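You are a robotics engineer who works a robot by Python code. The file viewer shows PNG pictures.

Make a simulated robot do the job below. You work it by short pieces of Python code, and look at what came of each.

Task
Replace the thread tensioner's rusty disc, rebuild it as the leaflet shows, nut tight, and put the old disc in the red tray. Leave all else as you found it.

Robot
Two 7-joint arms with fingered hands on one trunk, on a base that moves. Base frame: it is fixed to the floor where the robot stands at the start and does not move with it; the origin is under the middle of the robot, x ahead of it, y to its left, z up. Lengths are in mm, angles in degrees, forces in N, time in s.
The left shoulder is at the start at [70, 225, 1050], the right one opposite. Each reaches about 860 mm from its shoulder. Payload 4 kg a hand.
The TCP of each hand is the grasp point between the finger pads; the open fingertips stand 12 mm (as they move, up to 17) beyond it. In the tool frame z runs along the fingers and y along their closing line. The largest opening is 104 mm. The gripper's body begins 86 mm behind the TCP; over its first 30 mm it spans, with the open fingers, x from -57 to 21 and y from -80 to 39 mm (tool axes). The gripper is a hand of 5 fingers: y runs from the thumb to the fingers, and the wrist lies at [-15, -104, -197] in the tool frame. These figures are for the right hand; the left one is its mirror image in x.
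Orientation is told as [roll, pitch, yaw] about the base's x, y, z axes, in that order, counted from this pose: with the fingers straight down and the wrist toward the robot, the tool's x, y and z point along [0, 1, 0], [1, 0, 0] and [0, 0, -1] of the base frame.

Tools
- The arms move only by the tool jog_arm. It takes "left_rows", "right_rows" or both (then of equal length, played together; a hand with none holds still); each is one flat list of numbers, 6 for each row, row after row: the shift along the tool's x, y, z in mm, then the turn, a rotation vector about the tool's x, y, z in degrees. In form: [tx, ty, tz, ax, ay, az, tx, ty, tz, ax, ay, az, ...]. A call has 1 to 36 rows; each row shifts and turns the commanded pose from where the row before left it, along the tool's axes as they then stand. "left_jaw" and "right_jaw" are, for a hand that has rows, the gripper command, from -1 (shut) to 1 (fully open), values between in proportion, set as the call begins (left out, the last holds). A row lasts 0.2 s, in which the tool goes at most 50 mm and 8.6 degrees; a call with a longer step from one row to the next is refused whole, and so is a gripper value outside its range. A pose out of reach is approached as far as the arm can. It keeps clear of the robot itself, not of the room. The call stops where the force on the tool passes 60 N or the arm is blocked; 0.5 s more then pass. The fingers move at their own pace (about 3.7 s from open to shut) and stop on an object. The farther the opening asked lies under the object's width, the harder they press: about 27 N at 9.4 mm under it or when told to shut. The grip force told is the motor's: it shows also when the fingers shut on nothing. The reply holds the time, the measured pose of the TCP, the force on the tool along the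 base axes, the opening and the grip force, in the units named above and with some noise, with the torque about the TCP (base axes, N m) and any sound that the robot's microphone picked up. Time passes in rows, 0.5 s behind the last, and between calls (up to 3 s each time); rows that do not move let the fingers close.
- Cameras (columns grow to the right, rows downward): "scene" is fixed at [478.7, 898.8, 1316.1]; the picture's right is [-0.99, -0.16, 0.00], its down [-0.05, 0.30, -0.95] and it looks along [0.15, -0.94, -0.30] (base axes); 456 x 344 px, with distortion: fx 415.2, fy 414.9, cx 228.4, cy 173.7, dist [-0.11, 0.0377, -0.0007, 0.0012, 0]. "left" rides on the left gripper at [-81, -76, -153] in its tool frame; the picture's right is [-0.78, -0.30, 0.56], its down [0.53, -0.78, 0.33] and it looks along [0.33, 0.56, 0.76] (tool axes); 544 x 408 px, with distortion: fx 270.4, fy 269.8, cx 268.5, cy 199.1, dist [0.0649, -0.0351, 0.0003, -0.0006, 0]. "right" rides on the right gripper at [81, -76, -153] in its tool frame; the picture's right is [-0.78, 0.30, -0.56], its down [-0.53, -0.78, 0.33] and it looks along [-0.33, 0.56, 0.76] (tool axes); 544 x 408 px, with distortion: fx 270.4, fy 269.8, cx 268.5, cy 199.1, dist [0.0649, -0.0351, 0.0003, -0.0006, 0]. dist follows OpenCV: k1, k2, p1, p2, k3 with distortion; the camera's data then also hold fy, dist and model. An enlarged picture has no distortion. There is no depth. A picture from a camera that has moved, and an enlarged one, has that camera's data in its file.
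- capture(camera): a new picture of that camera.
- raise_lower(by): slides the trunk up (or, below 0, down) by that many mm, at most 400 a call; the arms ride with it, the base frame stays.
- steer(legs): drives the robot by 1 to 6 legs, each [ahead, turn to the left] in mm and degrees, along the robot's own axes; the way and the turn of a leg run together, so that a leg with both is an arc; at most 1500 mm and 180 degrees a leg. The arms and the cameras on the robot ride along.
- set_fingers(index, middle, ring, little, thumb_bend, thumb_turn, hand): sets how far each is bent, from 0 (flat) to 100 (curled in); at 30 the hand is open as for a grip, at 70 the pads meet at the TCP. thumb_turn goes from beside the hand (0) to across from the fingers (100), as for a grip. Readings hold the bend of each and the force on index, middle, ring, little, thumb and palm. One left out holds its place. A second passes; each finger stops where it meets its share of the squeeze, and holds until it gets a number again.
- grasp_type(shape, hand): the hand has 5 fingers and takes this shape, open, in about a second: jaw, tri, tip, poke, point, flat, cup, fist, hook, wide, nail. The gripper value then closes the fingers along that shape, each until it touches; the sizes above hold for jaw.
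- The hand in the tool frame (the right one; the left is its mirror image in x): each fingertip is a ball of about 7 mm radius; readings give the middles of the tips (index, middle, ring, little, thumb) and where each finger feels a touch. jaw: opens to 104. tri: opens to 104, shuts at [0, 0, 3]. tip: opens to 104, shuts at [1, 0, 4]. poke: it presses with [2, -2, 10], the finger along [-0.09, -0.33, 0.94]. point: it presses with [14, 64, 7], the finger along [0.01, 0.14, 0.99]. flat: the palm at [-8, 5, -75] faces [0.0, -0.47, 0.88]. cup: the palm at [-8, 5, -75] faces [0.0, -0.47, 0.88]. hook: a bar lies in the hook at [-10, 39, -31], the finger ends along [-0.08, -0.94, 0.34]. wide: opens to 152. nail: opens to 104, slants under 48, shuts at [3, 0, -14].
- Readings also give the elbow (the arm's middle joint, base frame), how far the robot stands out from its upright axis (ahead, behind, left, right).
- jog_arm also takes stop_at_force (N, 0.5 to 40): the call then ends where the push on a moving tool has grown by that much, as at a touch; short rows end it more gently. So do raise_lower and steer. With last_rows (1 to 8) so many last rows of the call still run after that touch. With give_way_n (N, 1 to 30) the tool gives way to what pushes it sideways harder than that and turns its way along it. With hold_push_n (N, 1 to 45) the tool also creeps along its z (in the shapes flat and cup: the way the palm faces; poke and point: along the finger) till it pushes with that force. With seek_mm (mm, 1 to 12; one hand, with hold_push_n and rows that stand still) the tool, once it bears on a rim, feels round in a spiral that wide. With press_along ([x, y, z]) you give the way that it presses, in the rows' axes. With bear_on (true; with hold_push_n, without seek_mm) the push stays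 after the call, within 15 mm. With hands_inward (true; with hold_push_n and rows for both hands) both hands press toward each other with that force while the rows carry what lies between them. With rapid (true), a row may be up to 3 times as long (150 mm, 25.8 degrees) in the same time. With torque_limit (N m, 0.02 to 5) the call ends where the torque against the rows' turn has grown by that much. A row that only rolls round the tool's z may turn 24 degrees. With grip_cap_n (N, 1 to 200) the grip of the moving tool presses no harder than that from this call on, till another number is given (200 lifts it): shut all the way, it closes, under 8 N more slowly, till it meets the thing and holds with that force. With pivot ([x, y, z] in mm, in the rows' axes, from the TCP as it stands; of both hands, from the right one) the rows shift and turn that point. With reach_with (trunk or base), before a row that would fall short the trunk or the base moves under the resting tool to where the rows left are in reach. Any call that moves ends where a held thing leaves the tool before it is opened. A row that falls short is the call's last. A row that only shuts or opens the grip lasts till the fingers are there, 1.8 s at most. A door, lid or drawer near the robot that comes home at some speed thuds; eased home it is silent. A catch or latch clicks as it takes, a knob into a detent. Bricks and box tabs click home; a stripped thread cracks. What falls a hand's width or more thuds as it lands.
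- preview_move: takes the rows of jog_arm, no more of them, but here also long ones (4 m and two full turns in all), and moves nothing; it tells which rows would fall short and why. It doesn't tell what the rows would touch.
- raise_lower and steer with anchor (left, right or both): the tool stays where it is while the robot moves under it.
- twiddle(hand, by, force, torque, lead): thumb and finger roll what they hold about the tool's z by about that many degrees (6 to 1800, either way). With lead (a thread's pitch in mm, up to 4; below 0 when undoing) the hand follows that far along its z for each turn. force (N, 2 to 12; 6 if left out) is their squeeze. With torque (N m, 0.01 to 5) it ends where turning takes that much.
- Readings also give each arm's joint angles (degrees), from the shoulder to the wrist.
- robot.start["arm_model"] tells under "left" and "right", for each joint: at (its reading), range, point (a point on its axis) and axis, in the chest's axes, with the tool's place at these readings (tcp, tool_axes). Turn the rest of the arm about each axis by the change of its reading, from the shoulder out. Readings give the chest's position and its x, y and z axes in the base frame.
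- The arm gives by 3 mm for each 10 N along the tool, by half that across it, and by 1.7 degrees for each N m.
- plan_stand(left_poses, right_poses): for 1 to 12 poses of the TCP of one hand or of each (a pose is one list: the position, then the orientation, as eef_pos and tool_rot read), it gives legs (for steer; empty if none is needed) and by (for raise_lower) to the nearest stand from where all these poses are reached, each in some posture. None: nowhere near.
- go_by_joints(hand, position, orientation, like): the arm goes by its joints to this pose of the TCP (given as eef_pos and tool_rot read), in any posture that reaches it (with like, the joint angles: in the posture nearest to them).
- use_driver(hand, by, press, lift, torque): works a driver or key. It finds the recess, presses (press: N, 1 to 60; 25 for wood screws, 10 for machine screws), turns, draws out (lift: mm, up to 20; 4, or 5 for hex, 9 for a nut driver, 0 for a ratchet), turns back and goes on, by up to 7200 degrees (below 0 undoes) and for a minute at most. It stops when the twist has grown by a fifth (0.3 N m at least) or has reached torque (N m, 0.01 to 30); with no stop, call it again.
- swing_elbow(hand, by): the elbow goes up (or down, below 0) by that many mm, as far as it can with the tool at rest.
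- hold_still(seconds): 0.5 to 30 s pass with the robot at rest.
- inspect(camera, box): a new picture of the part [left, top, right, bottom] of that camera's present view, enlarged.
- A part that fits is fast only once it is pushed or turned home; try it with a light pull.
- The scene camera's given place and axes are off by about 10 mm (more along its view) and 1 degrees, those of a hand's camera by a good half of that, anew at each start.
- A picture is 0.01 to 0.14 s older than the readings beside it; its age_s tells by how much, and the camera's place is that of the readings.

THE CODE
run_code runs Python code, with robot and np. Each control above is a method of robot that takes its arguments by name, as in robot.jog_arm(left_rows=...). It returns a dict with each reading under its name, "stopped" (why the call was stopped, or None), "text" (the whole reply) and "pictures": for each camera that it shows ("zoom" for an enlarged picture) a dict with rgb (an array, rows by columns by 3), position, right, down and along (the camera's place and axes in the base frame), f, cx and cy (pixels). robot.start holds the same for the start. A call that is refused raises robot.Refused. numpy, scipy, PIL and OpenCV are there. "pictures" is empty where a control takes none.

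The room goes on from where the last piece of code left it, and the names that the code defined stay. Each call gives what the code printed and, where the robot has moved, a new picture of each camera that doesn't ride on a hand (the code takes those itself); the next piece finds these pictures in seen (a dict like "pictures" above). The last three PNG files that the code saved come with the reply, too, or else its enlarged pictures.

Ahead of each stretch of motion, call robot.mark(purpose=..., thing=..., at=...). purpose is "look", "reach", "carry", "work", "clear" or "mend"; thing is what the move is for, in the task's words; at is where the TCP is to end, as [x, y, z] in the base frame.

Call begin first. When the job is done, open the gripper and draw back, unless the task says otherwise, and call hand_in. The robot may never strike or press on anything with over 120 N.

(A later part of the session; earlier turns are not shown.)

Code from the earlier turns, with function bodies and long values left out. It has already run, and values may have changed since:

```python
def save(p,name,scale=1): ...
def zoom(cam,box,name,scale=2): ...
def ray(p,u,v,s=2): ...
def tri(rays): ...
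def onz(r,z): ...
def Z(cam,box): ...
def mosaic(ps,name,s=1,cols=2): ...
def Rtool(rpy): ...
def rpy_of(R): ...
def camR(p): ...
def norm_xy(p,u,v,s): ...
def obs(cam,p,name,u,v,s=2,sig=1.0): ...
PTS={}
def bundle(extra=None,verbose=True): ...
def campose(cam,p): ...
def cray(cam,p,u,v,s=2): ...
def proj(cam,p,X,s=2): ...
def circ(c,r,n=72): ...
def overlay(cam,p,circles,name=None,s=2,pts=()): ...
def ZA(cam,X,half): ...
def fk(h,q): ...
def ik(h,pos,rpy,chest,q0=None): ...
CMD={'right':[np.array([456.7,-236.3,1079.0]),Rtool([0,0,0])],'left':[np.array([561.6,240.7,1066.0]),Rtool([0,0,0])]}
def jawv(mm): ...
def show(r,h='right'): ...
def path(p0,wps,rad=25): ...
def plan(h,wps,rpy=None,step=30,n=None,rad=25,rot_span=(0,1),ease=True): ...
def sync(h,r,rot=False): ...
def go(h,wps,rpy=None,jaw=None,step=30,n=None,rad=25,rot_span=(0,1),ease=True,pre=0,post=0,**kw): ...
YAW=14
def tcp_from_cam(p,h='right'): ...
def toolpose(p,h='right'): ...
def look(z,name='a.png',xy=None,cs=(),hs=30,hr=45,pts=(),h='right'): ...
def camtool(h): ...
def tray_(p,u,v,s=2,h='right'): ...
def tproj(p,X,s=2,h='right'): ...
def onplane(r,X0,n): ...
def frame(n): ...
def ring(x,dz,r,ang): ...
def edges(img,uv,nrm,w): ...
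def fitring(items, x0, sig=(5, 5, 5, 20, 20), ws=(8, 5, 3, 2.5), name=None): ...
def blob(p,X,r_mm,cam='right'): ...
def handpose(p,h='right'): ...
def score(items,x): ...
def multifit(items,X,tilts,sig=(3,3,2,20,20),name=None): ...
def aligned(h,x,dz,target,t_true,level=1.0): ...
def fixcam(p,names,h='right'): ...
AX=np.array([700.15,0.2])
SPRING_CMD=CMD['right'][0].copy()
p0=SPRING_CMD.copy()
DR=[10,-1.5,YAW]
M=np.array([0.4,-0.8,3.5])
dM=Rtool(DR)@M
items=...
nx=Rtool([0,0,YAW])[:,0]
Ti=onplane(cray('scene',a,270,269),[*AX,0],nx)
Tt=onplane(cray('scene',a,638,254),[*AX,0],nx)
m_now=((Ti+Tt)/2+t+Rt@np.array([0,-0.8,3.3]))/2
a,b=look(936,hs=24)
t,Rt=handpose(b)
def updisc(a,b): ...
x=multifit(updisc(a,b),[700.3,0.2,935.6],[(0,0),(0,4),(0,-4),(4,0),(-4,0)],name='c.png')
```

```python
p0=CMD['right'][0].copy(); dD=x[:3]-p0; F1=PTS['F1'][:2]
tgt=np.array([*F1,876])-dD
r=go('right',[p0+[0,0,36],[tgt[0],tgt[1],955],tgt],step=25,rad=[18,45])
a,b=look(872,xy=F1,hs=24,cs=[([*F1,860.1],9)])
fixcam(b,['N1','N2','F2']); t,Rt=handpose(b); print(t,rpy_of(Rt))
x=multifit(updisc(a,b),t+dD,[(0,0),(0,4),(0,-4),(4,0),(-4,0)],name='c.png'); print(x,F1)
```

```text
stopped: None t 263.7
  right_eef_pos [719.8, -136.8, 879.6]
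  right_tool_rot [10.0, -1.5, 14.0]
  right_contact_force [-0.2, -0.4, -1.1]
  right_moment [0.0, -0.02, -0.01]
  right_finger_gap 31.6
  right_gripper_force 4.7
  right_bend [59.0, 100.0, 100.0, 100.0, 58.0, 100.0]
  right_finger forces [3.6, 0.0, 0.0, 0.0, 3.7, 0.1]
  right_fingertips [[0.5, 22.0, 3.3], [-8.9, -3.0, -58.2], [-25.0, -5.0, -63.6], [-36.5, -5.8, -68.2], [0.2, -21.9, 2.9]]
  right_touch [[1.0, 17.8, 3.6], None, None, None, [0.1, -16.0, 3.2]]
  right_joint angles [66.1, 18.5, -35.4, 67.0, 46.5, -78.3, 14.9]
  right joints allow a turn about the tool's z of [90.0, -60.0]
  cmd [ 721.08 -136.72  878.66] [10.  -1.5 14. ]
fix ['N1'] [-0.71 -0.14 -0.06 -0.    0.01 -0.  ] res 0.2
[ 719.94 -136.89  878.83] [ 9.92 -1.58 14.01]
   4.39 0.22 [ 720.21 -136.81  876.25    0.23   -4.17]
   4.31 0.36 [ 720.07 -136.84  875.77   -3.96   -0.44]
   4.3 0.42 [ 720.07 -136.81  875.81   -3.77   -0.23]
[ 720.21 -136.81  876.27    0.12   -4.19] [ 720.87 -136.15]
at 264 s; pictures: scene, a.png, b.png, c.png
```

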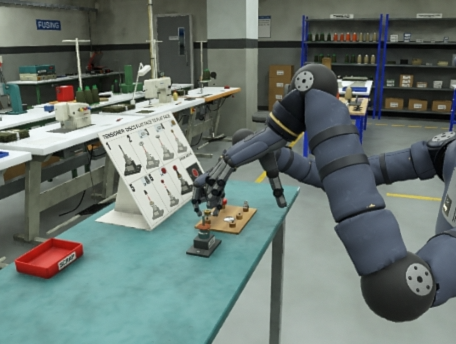

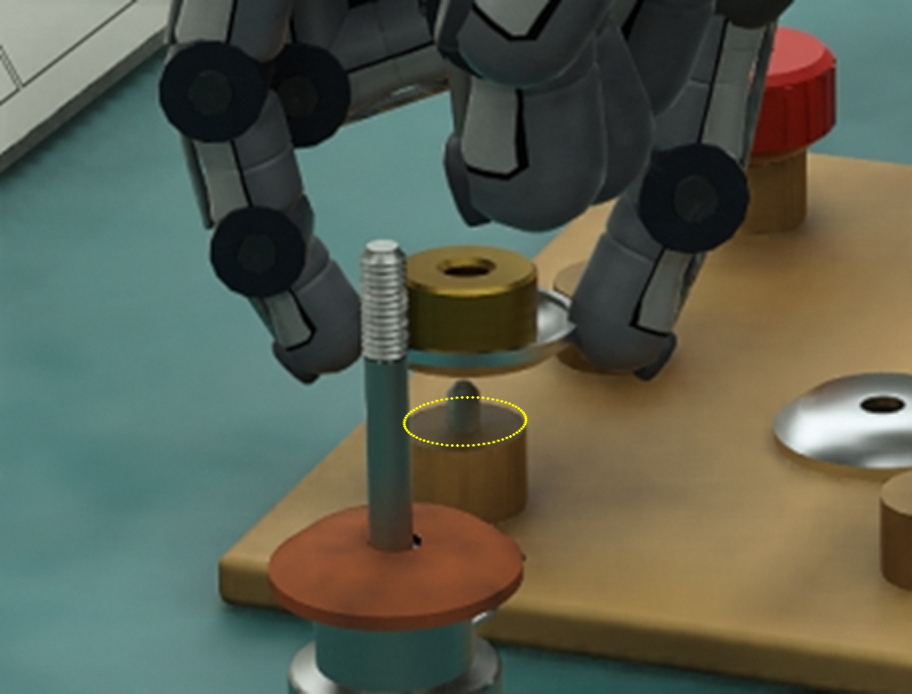

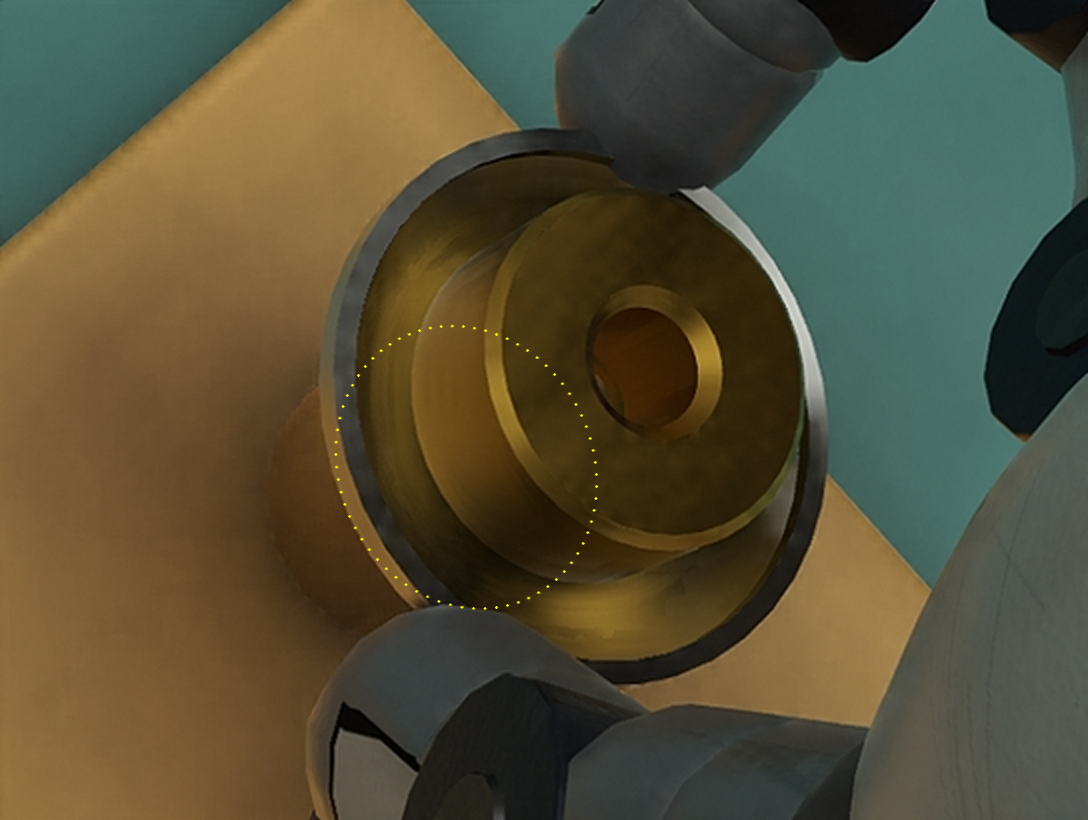

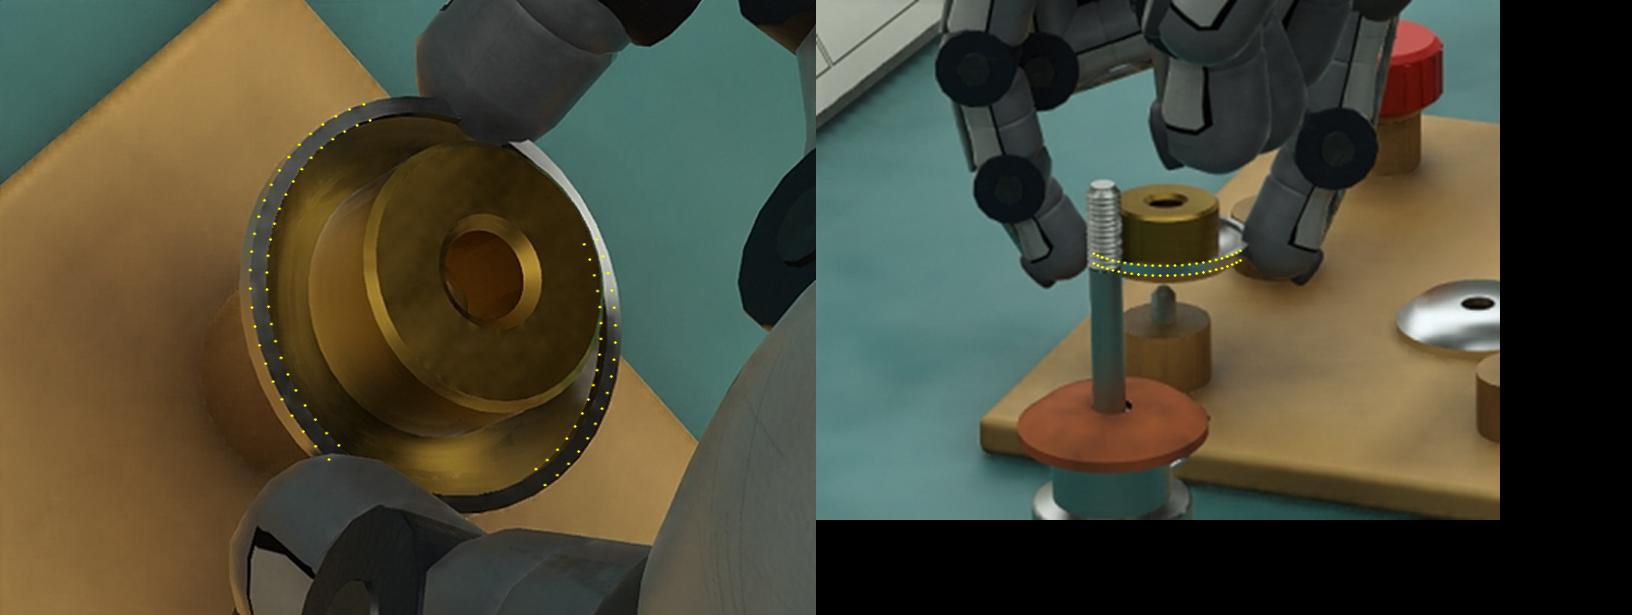

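```python
def spacer(a,b): return [('right',b,0,4.5,(0,355)),('right',b,0,9.8,(-100,110)),('right',b,-0.7,10.5,(-80,90)),('scene',a,0,4.5,(0,355)),('scene',a,-0.7,10.5,(20,120))]
xs=multifit(spacer(a,b),tri([cray('right',b,654,362),cray('scene',a,467,268)])[0],[(0,0),(-2,-2)]); print(xs)
p0=CMD['right'][0].copy()
r=go('right',[p0+[0.5,0.5,-3],p0+[0.5,0.5,-11.3]],n=6,rad=1,stop_at_force=2)
a,b=look(866,xy=F1,hs=24,cs=[([*F1,865.1],16.5)])
```

```text
4.71 0.21 [ 720.43 -137.3   884.28   -0.46   -2.99]
   4.71 0.21 [ 720.43 -137.3   884.29   -0.46   -3.02]
[ 720.43 -137.3   884.28   -0.44   -2.98]
stopped: None t 265.0
  right_eef_pos [722.2, -136.5, 868.3]
  right_tool_rot [10.0, -1.5, 14.0]
  right_contact_force [0.0, 0.3, -1.0]
  right_moment [-0.01, 0.01, 0.0]
  right_finger_gap 31.6
  right_gripper_force 5.2
  right_bend [59.0, 100.0, 100.0, 100.0, 58.0, 100.0]
  right_finger forces [3.8, 0.1, 0.1, 0.0, 3.7, 0.0]
  right_fingertips [[0.5, 22.0, 3.3], [-8.9, -3.0, -58.2], [-25.0, -5.0, -63.6], [-36.5, -5.8, -68.2], [0.2, -21.9, 2.9]]
  right_touch [[0.6, 17.0, 3.5], None, None, None, [-0.4, -15.9, 3.3]]
  right_joint angles [65.2, 18.4, -35.5, 66.8, 46.2, -77.2, 14.6]
  right joints allow a turn about the tool's z of [90.0, -50.0]
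  cmd [ 721.58 -136.22  867.36] [10.  -1.5 14. ]
at 265 s; pictures: scene, a.png, b.png
```

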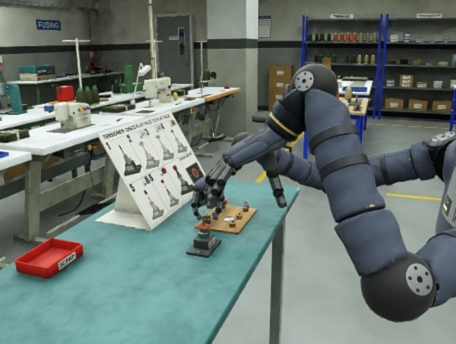

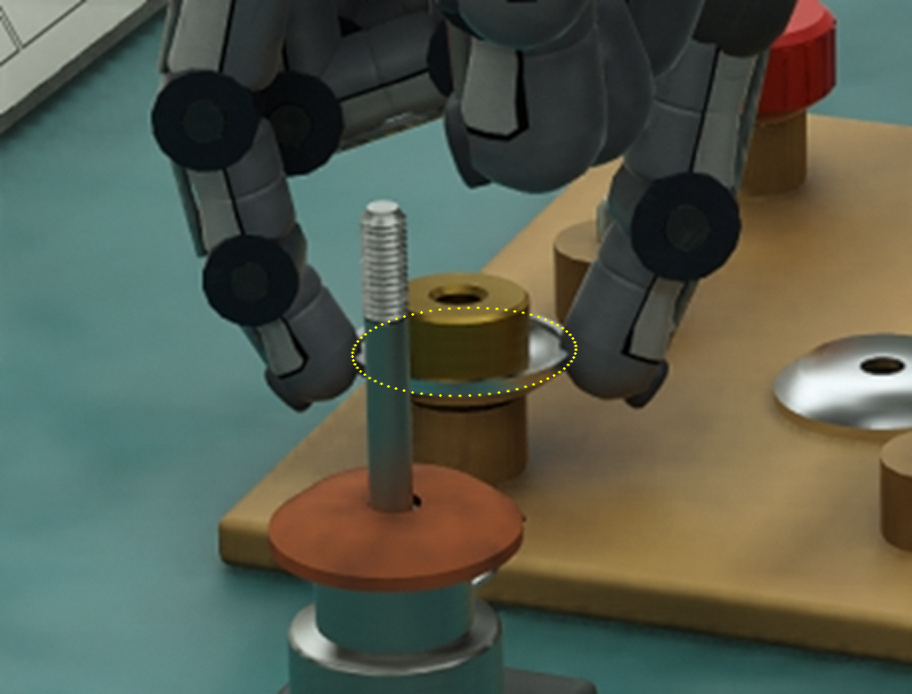

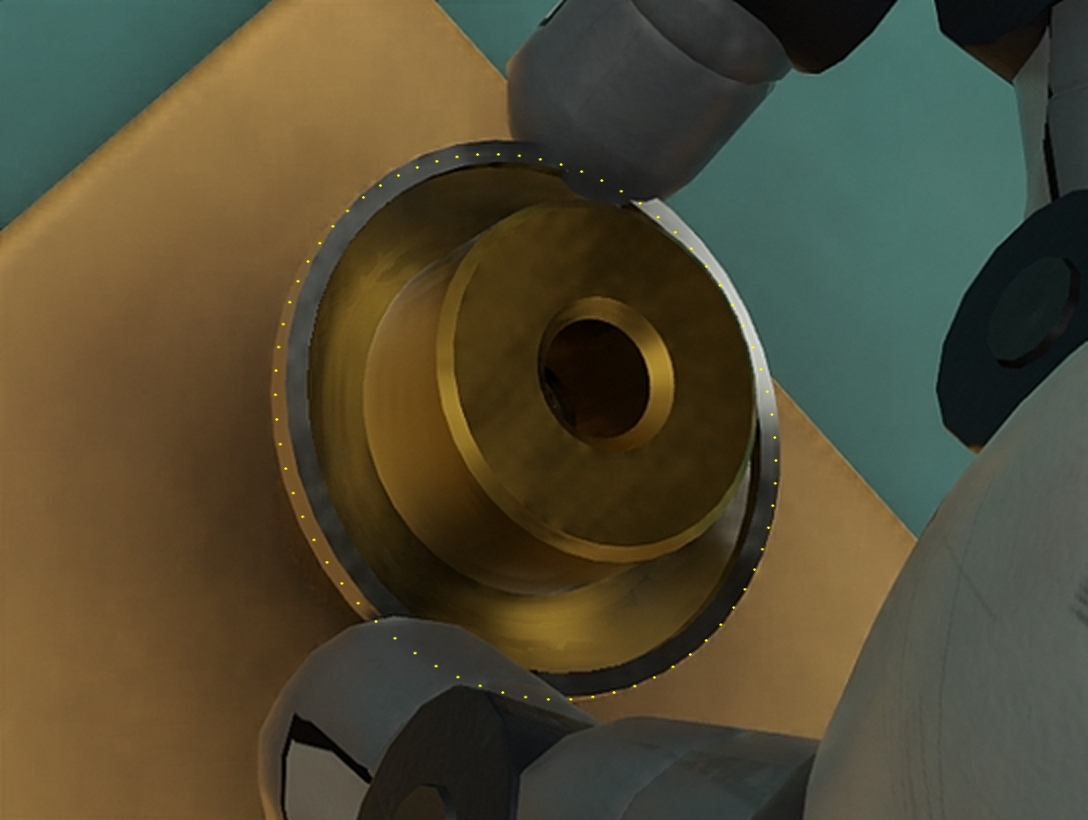

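```python
def go2(L,Rr,n,jaws={},**kw):
    a={}; ends={}
    for h,spec in (('left',L),('right',Rr)):
        rows,p,R=plan(h,n=n,**spec); a[h+'_rows']=rows; ends[h]=[p,R]
    pv=robot.preview_move(**a)['text']; print(pv.split('\n')[0])
    assert pv.startswith('every row'),pv
    for h in jaws: a[h+'_jaw']=jawv(jaws[h])
    r=robot.jog_arm(**a,**kw); CMD.update(ends)
    if r['stopped']: sync('left',r); sync('right',r)
    show(r,'left'); show(r,'right'); return r
robot.mark(purpose='clear',thing='upper disc with spacer',at=[721,-136,900])
r=go('right',CMD['right'][0]+[-0.3,0,-0.7],n=1,post=2,jaw=44)
PEG_DISC_CMD=CMD['right'][0].copy(); p0=PEG_DISC_CMD.copy()
DL=[-10,-0.5,0]; ML=np.array([0,-0.6,3.3]); dML=Rtool(DL)@ML
robot.mark(purpose='reach',thing='rusty disc (left hand), new disc (right hand)',at=[float(v) for v in np.array([*AX,899])-dML])
r=robot.grasp_type(shape='tip',hand='left')
NEW=PTS['new'][:2].copy(); NY=78
r=go2(dict(wps=[np.array([*AX,1005])-dML,np.array([*AX,930])-dML],rpy=DL,rad=40,rot_span=(0,.7)),
      dict(wps=[p0+[0,0,50],[*NEW,915]],rpy=[0,0,NY],rad=25,rot_span=(.2,1)),n=16,jaws={'left':44})
a,b=look(912,hs=30,h='left')
fixcam(b,['s+','s-','N1','F2'],h='left'); t,Rt=handpose(b,'left'); print(t,rpy_of(Rt),t+Rt@ML)
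save(robot.capture(camera='right')['pictures']['right'],'c.png',2)
```

```text
stopped: None t 266.6
  right_eef_pos [720.4, -135.4, 868.4]
  right_tool_rot [10.0, -1.5, 14.0]
  right_contact_force [0.4, 0.2, -0.2]
  right_mean force [0.01, 0.01, 0.28]
  right_moment [0.0, 0.01, 0.01]
  right_finger_gap 43.8
  right_gripper_force 0.0
  right_bend [53.0, 93.0, 95.0, 97.0, 53.0, 100.0]
  right_finger forces [0.0, 0.0, 0.0, 0.0, 0.1, 0.0]
  right_fingertips [[-0.7, 27.9, 3.9], [-8.9, -3.9, -47.5], [-25.3, -6.6, -57.1], [-36.2, -8.7, -61.9], [0.1, -29.7, 2.2]]
  right_joint angles [65.0, 18.4, -35.5, 66.9, 46.1, -77.1, 14.7]
  right joints allow a turn about the tool's z of [90.0, -50.0]
  cmd [ 721.28 -136.22  866.66] [10.  -1.5 14. ]
every row is in reach
stopped: None t 271.2
  left_eef_pos [700.0, 1.3, 932.8]
  left_tool_rot [-10.0, -0.4, 0.2]
  left_contact_force [0.1, -0.2, -0.2]
  left_moment [-0.02, 0.02, -0.02]
  left_finger_gap 44.0
  left_gripper_force 0.1
  left_bend [53.0, 93.0, 95.0, 96.0, 54.0, 100.0]
  left_finger forces [0.0, 0.0, 0.0, 0.0, 0.0, 0.0]
  left_fingertips [[-0.9, 29.0, 4.0], [9.4, -3.3, -47.2], [24.9, -7.2, -54.1], [36.6, -8.4, -62.2], [0.2, -30.5, 2.9]]
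  left_joint angles [82.2, 9.5, -60.4, 66.3, 47.4, -80.8, 51.7]
  left joints allow a turn about the tool's z of [80.0, -60.0]
  cmd [700.72   0.77 933.25] [-10.   -0.5  -0. ]
stopped: None t 271.2
  right_eef_pos [664.9, -168.9, 916.4]
  right_tool_rot [0.2, 0.0, 78.1]
  right_contact_force [-0.8, 0.4, 0.1]
  right_moment [0.0, 0.01, 0.0]
  right_finger_gap 44.2
  right_gripper_force 0.1
  right_bend [53.0, 93.0, 95.0, 96.0, 53.0, 100.0]
  right_finger forces [0.0, 0.0, 0.0, 0.1, 0.0, 0.0]
  right_fingertips [[0.2, 28.8, 4.3], [-8.9, -3.9, -47.5], [-25.3, -6.6, -57.1], [-36.2, -8.7, -61.9], [0.1, -29.7, 2.2]]
  right_joint angles [75.3, 19.6, -33.5, 52.0, 76.3, -97.8, -54.6]
  right joints allow a turn about the tool's z of [180.0, -20.0]
  cmd [ 663.72 -168.93  915.  ] [ 0.  0. 78.]
fix ['s+', 's-'] [-0.95 -0.28  0.18 -0.02  0.02  0.06] res 4.3
[699.14   0.84 933.65] [-10.07  -0.35   0.24] [698.56   0.26 930.39]
at 271 s; pictures: scene, a.png, b.png, c.png
```

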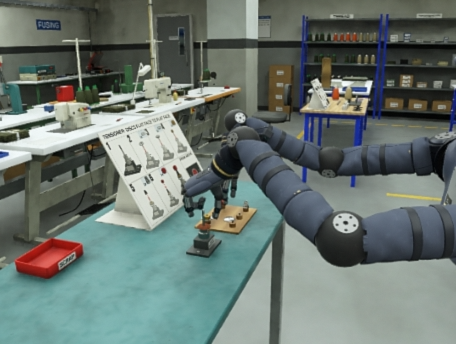

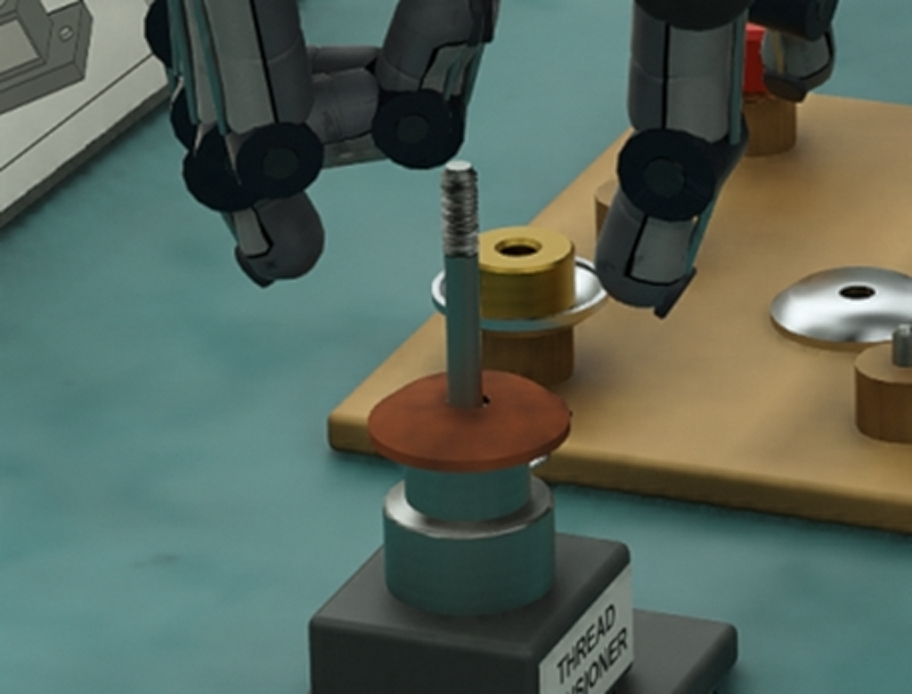

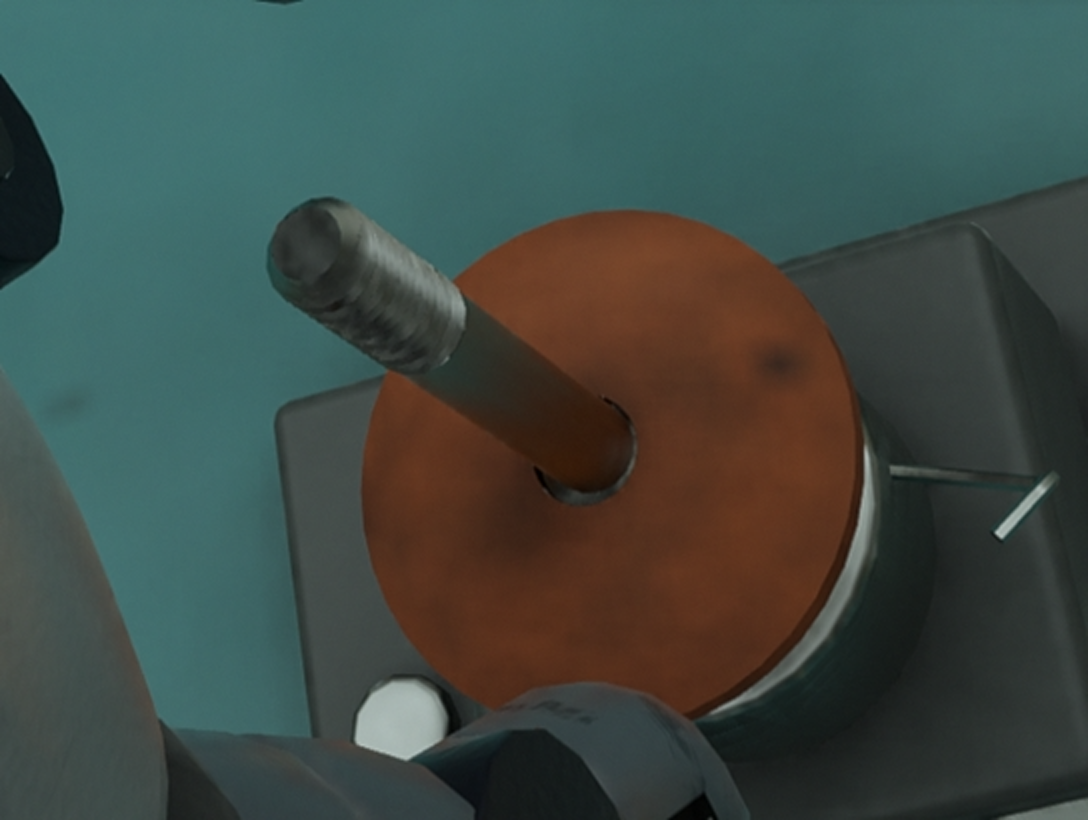

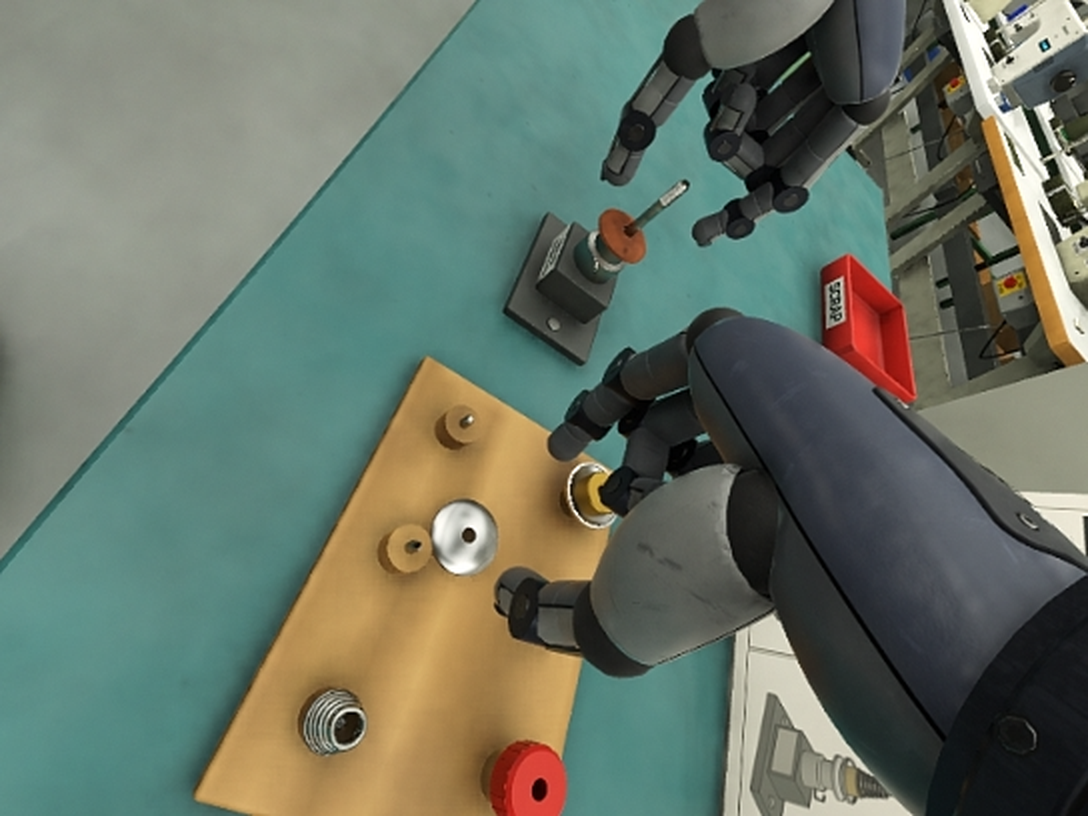

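```python
c=ZA('right',[*AX,920],45); save(c,'a.png',2)
fixcam(c,['s+','s-','N1','N2']); print(handpose(c)[0])
print('stud top in right cam',proj('right',c,PTS['stud']),'left cam',proj('left',b,PTS['stud']))
Ti=onplane(cray('scene',a,282,238),[*AX,0],[0,1,0]); Tt=onplane(cray('scene',a,643,258),[*AX,0],[0,1,0]); print(Ti,Tt,(Ti+Tt)/2)
print(proj('right',c,np.array([Ti,Tt])))
print('hole',onz(cray('left',b,586,449),902.7),'top',onz(cray('left',b,305,247),944.1))
def lowdisc_s(a): return [('scene',a,-5,16.5,(-80,80)),('scene',a,-3,16.5,(-100,-70)),('scene',a,-3,16.5,(70,100))]
print(fitring(lowdisc_s(a),[699.7,0.2,902.7,0,0],sig=(2,.2,2,1,1),ws=(5,3,2),name='b.png'))
```

```text
fix ['N1'] [-0.53  0.11 -0.16  0.    0.01  0.01] res 0.2
[ 663.75 -168.55  914.89]
stud top in right cam [[758.03 232.69]] left cam [[309.45 238.73]]
[729.72   0.2  929.68] [670.14   0.2  929.68] [699.93   0.2  929.68]
[[872.17 515.57]
 [355.71 149.17]]
hole [699.57   0.32 902.7 ] top [699.84   0.57 944.1 ]
(array([699.59,   0.2 , 902.91,   0.25,   0.05]), 0.03)
at 271 s; pictures: a.png, b.png
```

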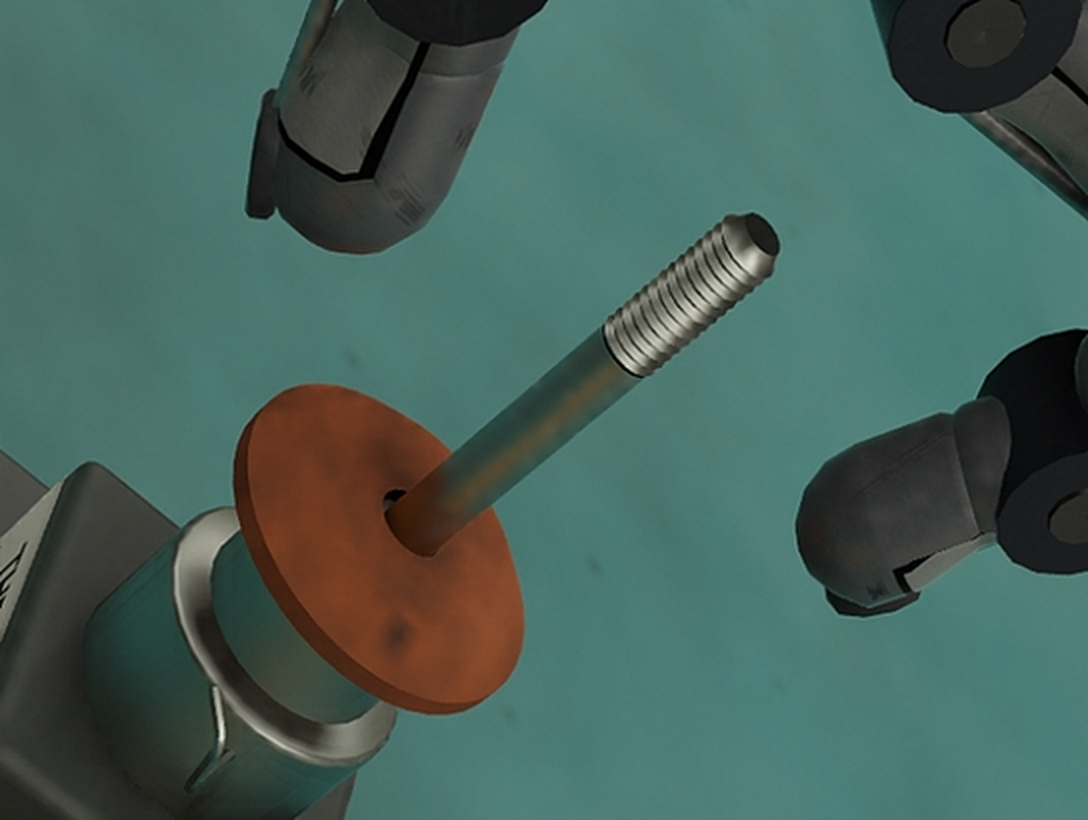

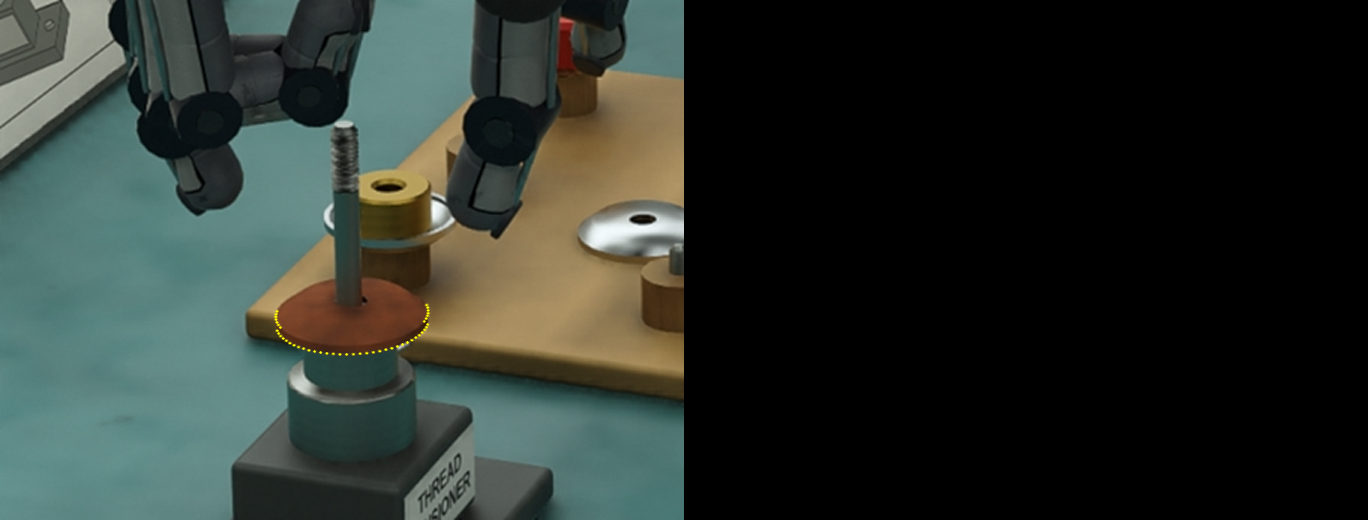

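```python
Ti=tri([cray('scene',a,282,238),cray('right',c,868,527)]); Tt=tri([cray('scene',a,643,258),cray('right',c,357,170)]); print(Ti,Tt)
m_now=(Ti[0]+Tt[0])/2; m_now[1]=(m_now[1]+0.26)/2; print(m_now)
robot.mark(purpose='reach',thing='rusty disc',at=[700,1,902])
r=go('left',CMD['left'][0]+np.array([699.8,0.2,898.6])-m_now,step=12,jaw=40)
r=robot.jog_arm(left_rows=[0.]*6*3,left_jaw=-1,grip_cap_n=5); show(r,'left')
a,b=look(905,hs=26,h='left'); save(ZA('right',[*AX,915],45),'c.png',2)
```

```text
(array([729.88,  -0.7 , 929.21]), [0.12, 0.12]) (array([670.62,  -1.32, 929.13]), [0.19, 0.19])
[700.25  -0.38 929.17]
stopped: None t 272.4
  left_eef_pos [700.8, -0.0, 902.0]
  left_tool_rot [-10.0, -0.4, 0.2]
  left_contact_force [0.0, -0.8, 0.2]
  left_moment [-0.02, -0.03, -0.02]
  left_finger_gap 39.6
  left_gripper_force 0.0
  left_bend [54.0, 93.0, 95.0, 96.0, 55.0, 100.0]
  left_finger forces [0.0, 0.0, 0.1, 0.0, 0.1, 0.1]
  left_fingertips [[-0.8, 27.1, 2.9], [8.3, -3.3, -47.1], [24.9, -7.2, -54.1], [36.3, -7.8, -61.2], [-0.3, -28.1, 2.9]]
  left_joint angles [79.0, 10.1, -61.2, 67.3, 45.5, -78.4, 52.5]
  left joints allow a turn about the tool's z of [80.0, -60.0]
  cmd [700.27   1.35 902.68] [-10.   -0.5  -0. ]
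stopped: None t 274.1
  left_eef_pos [700.6, 0.1, 902.0]
  left_tool_rot [-10.0, -0.4, 0.2]
  left_contact_force [-0.6, 0.3, 1.0]
  left_mean force [-0.13, -0.04, -0.04]
  left_moment [-0.01, -0.02, 0.01]
  left_finger_gap 27.8
  left_gripper_force 5.2
  left_bend [59.0, 98.0, 100.0, 100.0, 59.0, 100.0]
  left_finger forces [5.2, 0.0, 0.0, 0.1, 5.7, 0.1]
  left_fingertips [[0.0, 20.6, 3.7], [8.9, -2.6, -55.7], [24.9, -6.1, -62.8], [36.4, -6.9, -68.2], [0.1, -21.7, 3.3]]
  left_touch [[-0.1, 16.1, 3.4], None, None, None, [-0.3, -16.8, 3.0]]
  left_joint angles [79.0, 10.1, -61.2, 67.3, 45.5, -78.5, 52.5]
  left joints allow a turn about the tool's z of [80.0, -60.0]
  cmd [700.27   1.35 902.68] [-10.   -0.5  -0. ]
at 274 s; pictures: scene, a.png, b.png, c.png
```

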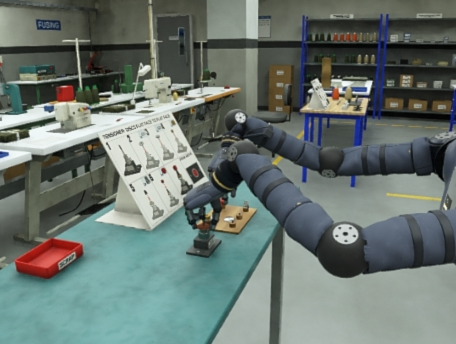

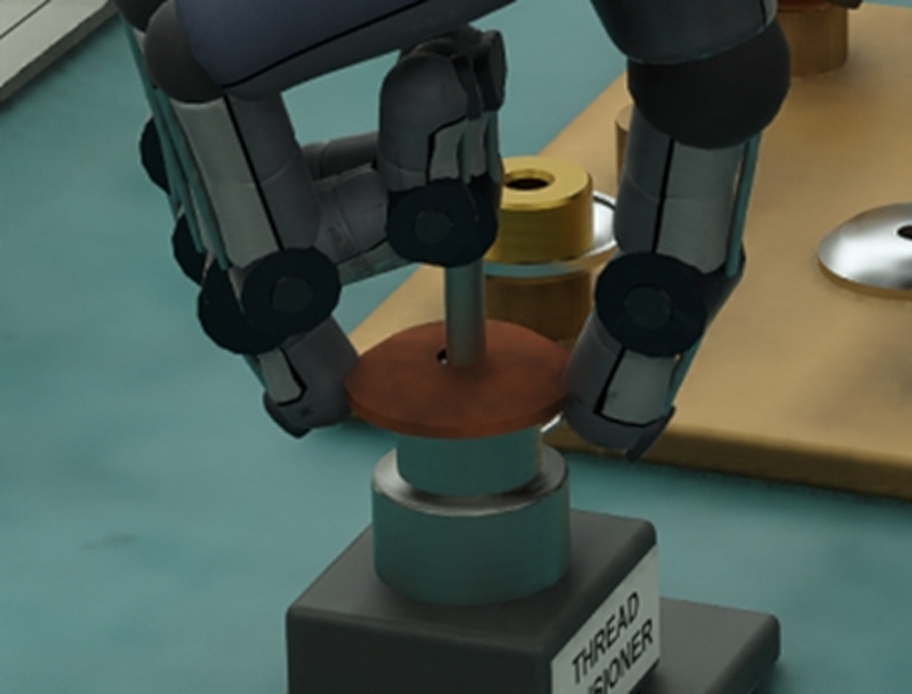

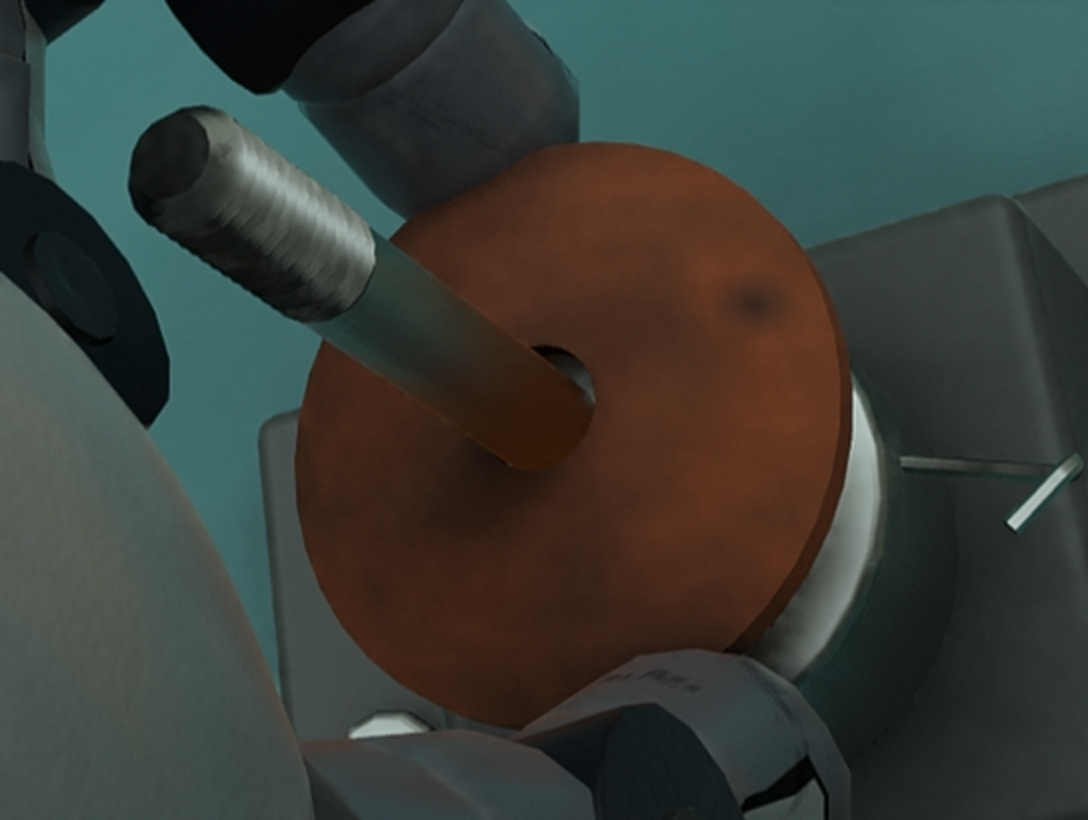

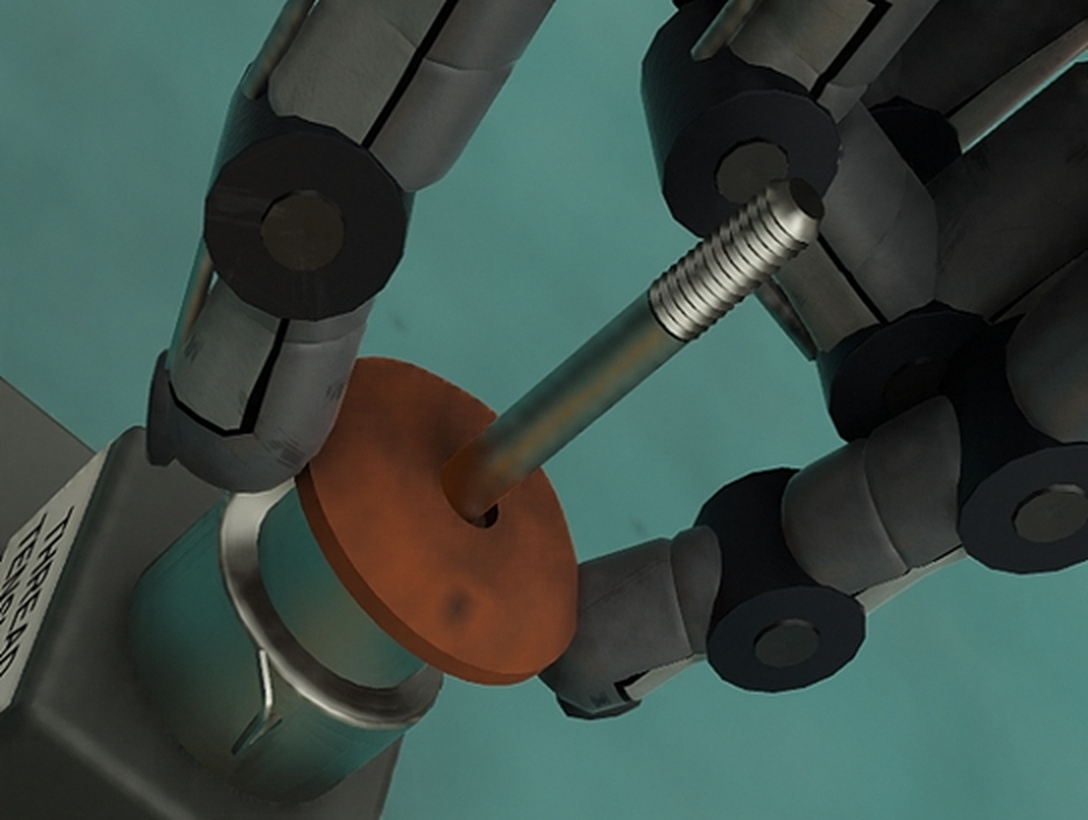

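```python
robot.mark(purpose='carry',thing='rusty disc',at=[735,290,1020])
r=robot.grasp_type(shape='nail',hand='right')
p0=CMD['left'][0].copy()
r=go2(dict(wps=[p0+[-0.5,-0.2,4],p0+[-0.5,-0.2,100],[735,290,1020]],rad=[1,42]),
      dict(wps=[[*NEW,874]]),n=24,jaws={'right':43})
a,b=look(860,xy=NEW,hs=26,hr=55)
fixcam(b,['s+','s-','N1','N2']); t,Rt=handpose(b); print(t,rpy_of(Rt))
save(robot.capture(camera='left')['pictures']['left'],'c.png',1)
```

```text
every row is in reach
stopped: None t 280.8
  left_eef_pos [735.2, 289.7, 1020.4]
  left_tool_rot [-10.0, -0.4, 0.2]
  left_contact_force [-0.3, -0.6, -0.5]
  left_moment [-0.03, -0.01, 0.04]
  left_finger_gap 27.8
  left_gripper_force 5.3
  left_bend [59.0, 100.0, 100.0, 100.0, 59.0, 100.0]
  left_finger forces [5.2, 0.1, 0.1, 0.1, 5.3, 0.0]
  left_fingertips [[0.0, 20.6, 3.7], [8.8, -3.0, -56.8], [25.1, -4.6, -63.7], [36.7, -5.9, -68.8], [0.1, -21.7, 3.3]]
  left_touch [[-0.5, 15.4, 4.0], None, None, None, [0.1, -16.8, 3.1]]
  left_joint angles [89.3, 31.0, -48.7, 52.1, 61.4, -82.2, 16.4]
  left joints allow a turn about the tool's z of [40.0, -70.0]
  cmd [ 735.  290. 1020.] [-10.   -0.5  -0. ]
stopped: None t 280.8
  right_eef_pos [662.2, -169.1, 874.6]
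  right_tool_rot [0.2, -0.2, 78.2]
  right_contact_force [-0.2, -1.1, -0.4]
  right_moment [0.01, -0.03, 0.02]
  right_finger_gap 43.2
  right_gripper_force 0.1
  right_bend [62.0, 93.0, 95.0, 96.0, 41.0, 100.0]
  right_finger forces [0.0, 0.0, 0.0, 0.1, 0.0, 0.0]
  right_fingertips [[1.3, 29.1, -14.8], [-8.9, -3.9, -47.5], [-25.2, -6.5, -54.7], [-36.6, -8.3, -61.4], [1.0, -28.9, -15.6]]
  right_joint angles [70.6, 20.2, -33.5, 53.7, 75.5, -94.8, -56.2]
  right joints allow a turn about the tool's z of [190.0, -30.0]
  cmd [ 663.72 -168.93  874.  ] [ 0.  0. 78.]
fix ['N1'] [ 0.17  1.06  0.75  0.02 -0.01  0.01] res 0.4
[ 663.19 -169.24  874.86] [ 0.17  0.04 78.24]
at 281 s; pictures: scene, a.png, b.png, c.png
```

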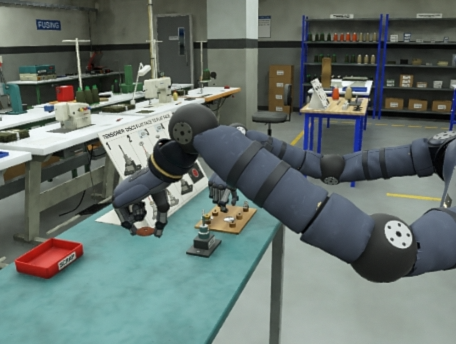

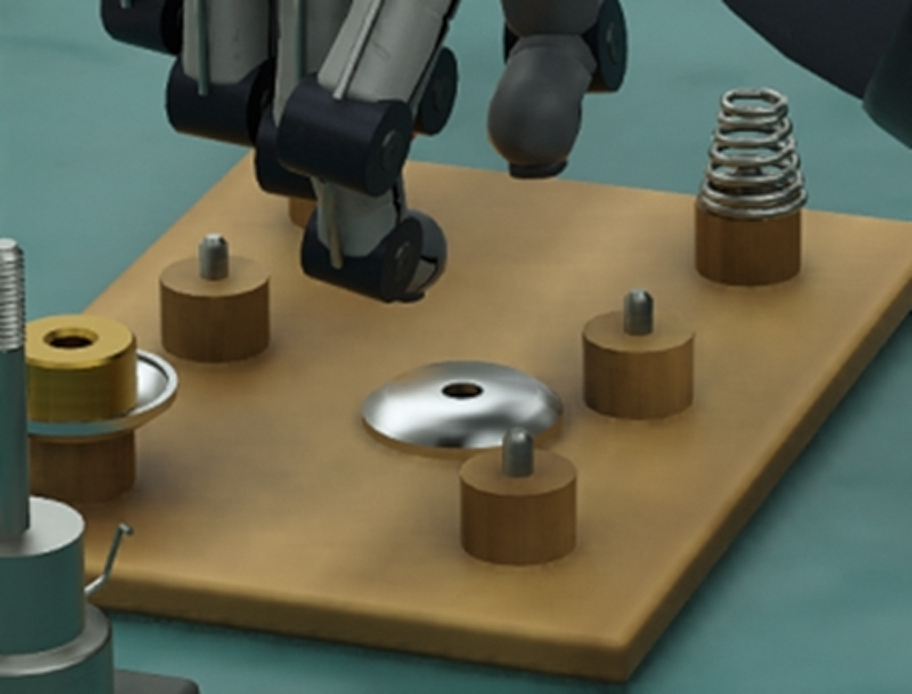

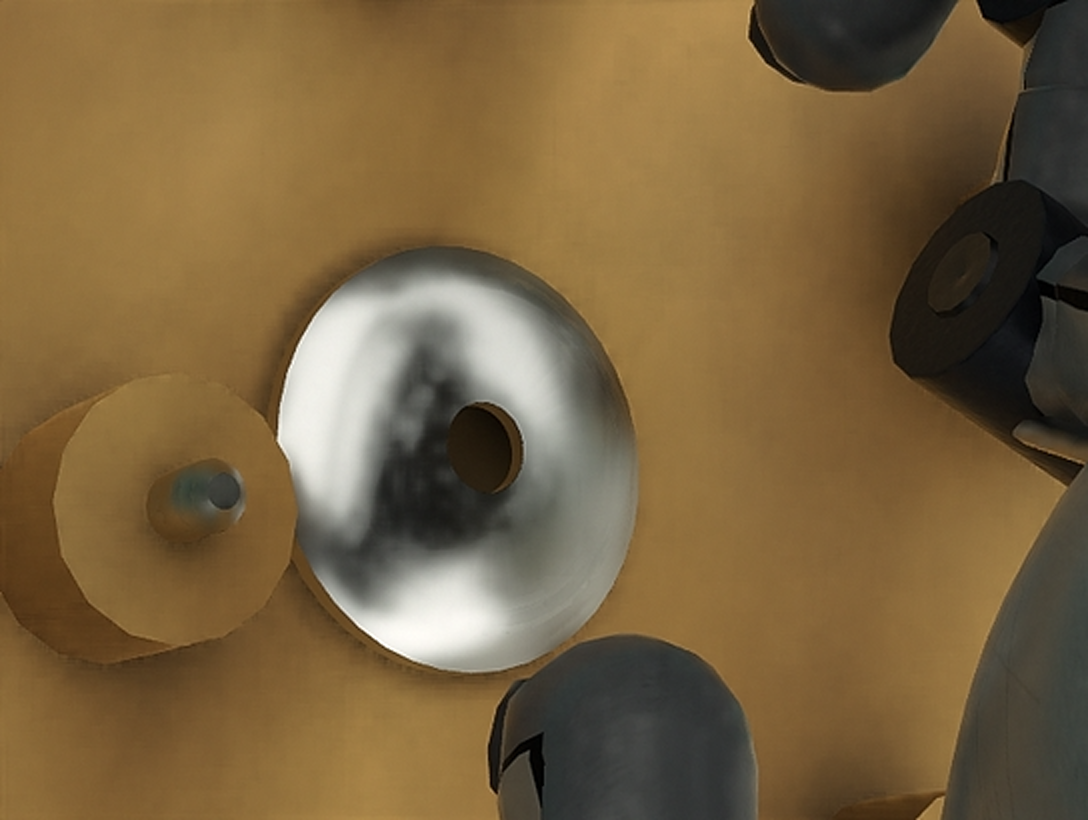

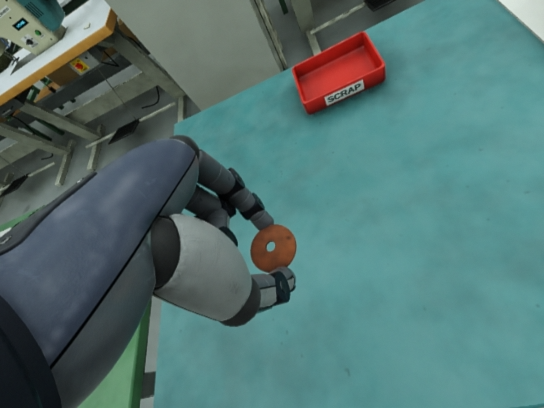

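```python
q=onz(tray_(b,485,447),874.5-852.2); print('hole in tool',q, onz(cray('right',b,485,447),852.2), onz(cray('right',b,224,490),866.1),PTS['N2'])
print('thumb',tri([cray('right',b,636,752),cray('scene',a,534,121)]))
d=CMD['right'][1]@np.array([q[0]-1.0,q[1]-0.1,0]); print(d)
robot.mark(purpose='reach',thing='new disc',at=[float(NEW[0]+1),float(NEW[1]),840])
p0=CMD['right'][0].copy()
r=go('right',[p0+d+[0,0,-12],np.r_[(p0+d)[:2],838]],step=8,rad=5,stop_at_force=2.5)
a,b=look(855,xy=NEW,hs=26,hr=55)
fixcam(b,['s+','s-','N1','N2']); t,Rt=handpose(b); print(t,rpy_of(Rt))
```

```text
hole in tool [-0.57  0.07 22.3 ] [ 663.89 -169.18  852.2 ] [ 636.51 -181.73  866.1 ] [ 636.44 -181.39  866.11]
thumb (array([ 656.25, -196.46,  889.5 ]), [0.28, 0.28])
[ 1.53 -0.36  0.  ]
stopped: stopped in row 7 (right hand): the force on the tool changed by as much as was asked; the commanded pose now lies on the row's line, as far along as the tool got t 283.3
  right_eef_pos [664.6, -169.5, 840.8]
  right_tool_rot [0.2, -0.2, 78.2]
  right_contact_force [0.0, -0.9, 1.5]
  right_moment [0.02, 0.01, 0.0]
  right_finger_gap 43.3
  right_gripper_force 0.0
  right_bend [63.0, 93.0, 95.0, 96.0, 41.0, 100.0]
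  right_finger forces [1.4, 0.1, 0.0, 0.0, 0.0, 0.0]
  right_fingertips [[1.3, 29.1, -14.8], [-8.9, -3.9, -47.5], [-25.2, -6.5, -54.7], [-36.6, -8.3, -61.4], [1.0, -28.9, -15.6]]
  right_touch [[4.8, 24.3, -6.9], None, None, None, None]
  right_joint angles [67.5, 20.1, -33.6, 53.1, 74.7, -92.2, -58.4]
  right joints allow a turn about the tool's z of [190.0, -20.0]
  stopped in row 7 (right hand) the force on the tool changed by as much as was asked; the commanded pose now lies on the row's line, as far along as the tool got
  cmd [ 664.6 -169.5  840.8] [ 0.  0. 78.]
fix ['N1'] [-0.95 -0.06 -0.65 -0.01  0.02  0.01] res 0.4
[ 664.26 -169.51  840.97] [ 0.17 -0.12 78.15]
at 283 s; pictures: scene, a.png, b.png
```

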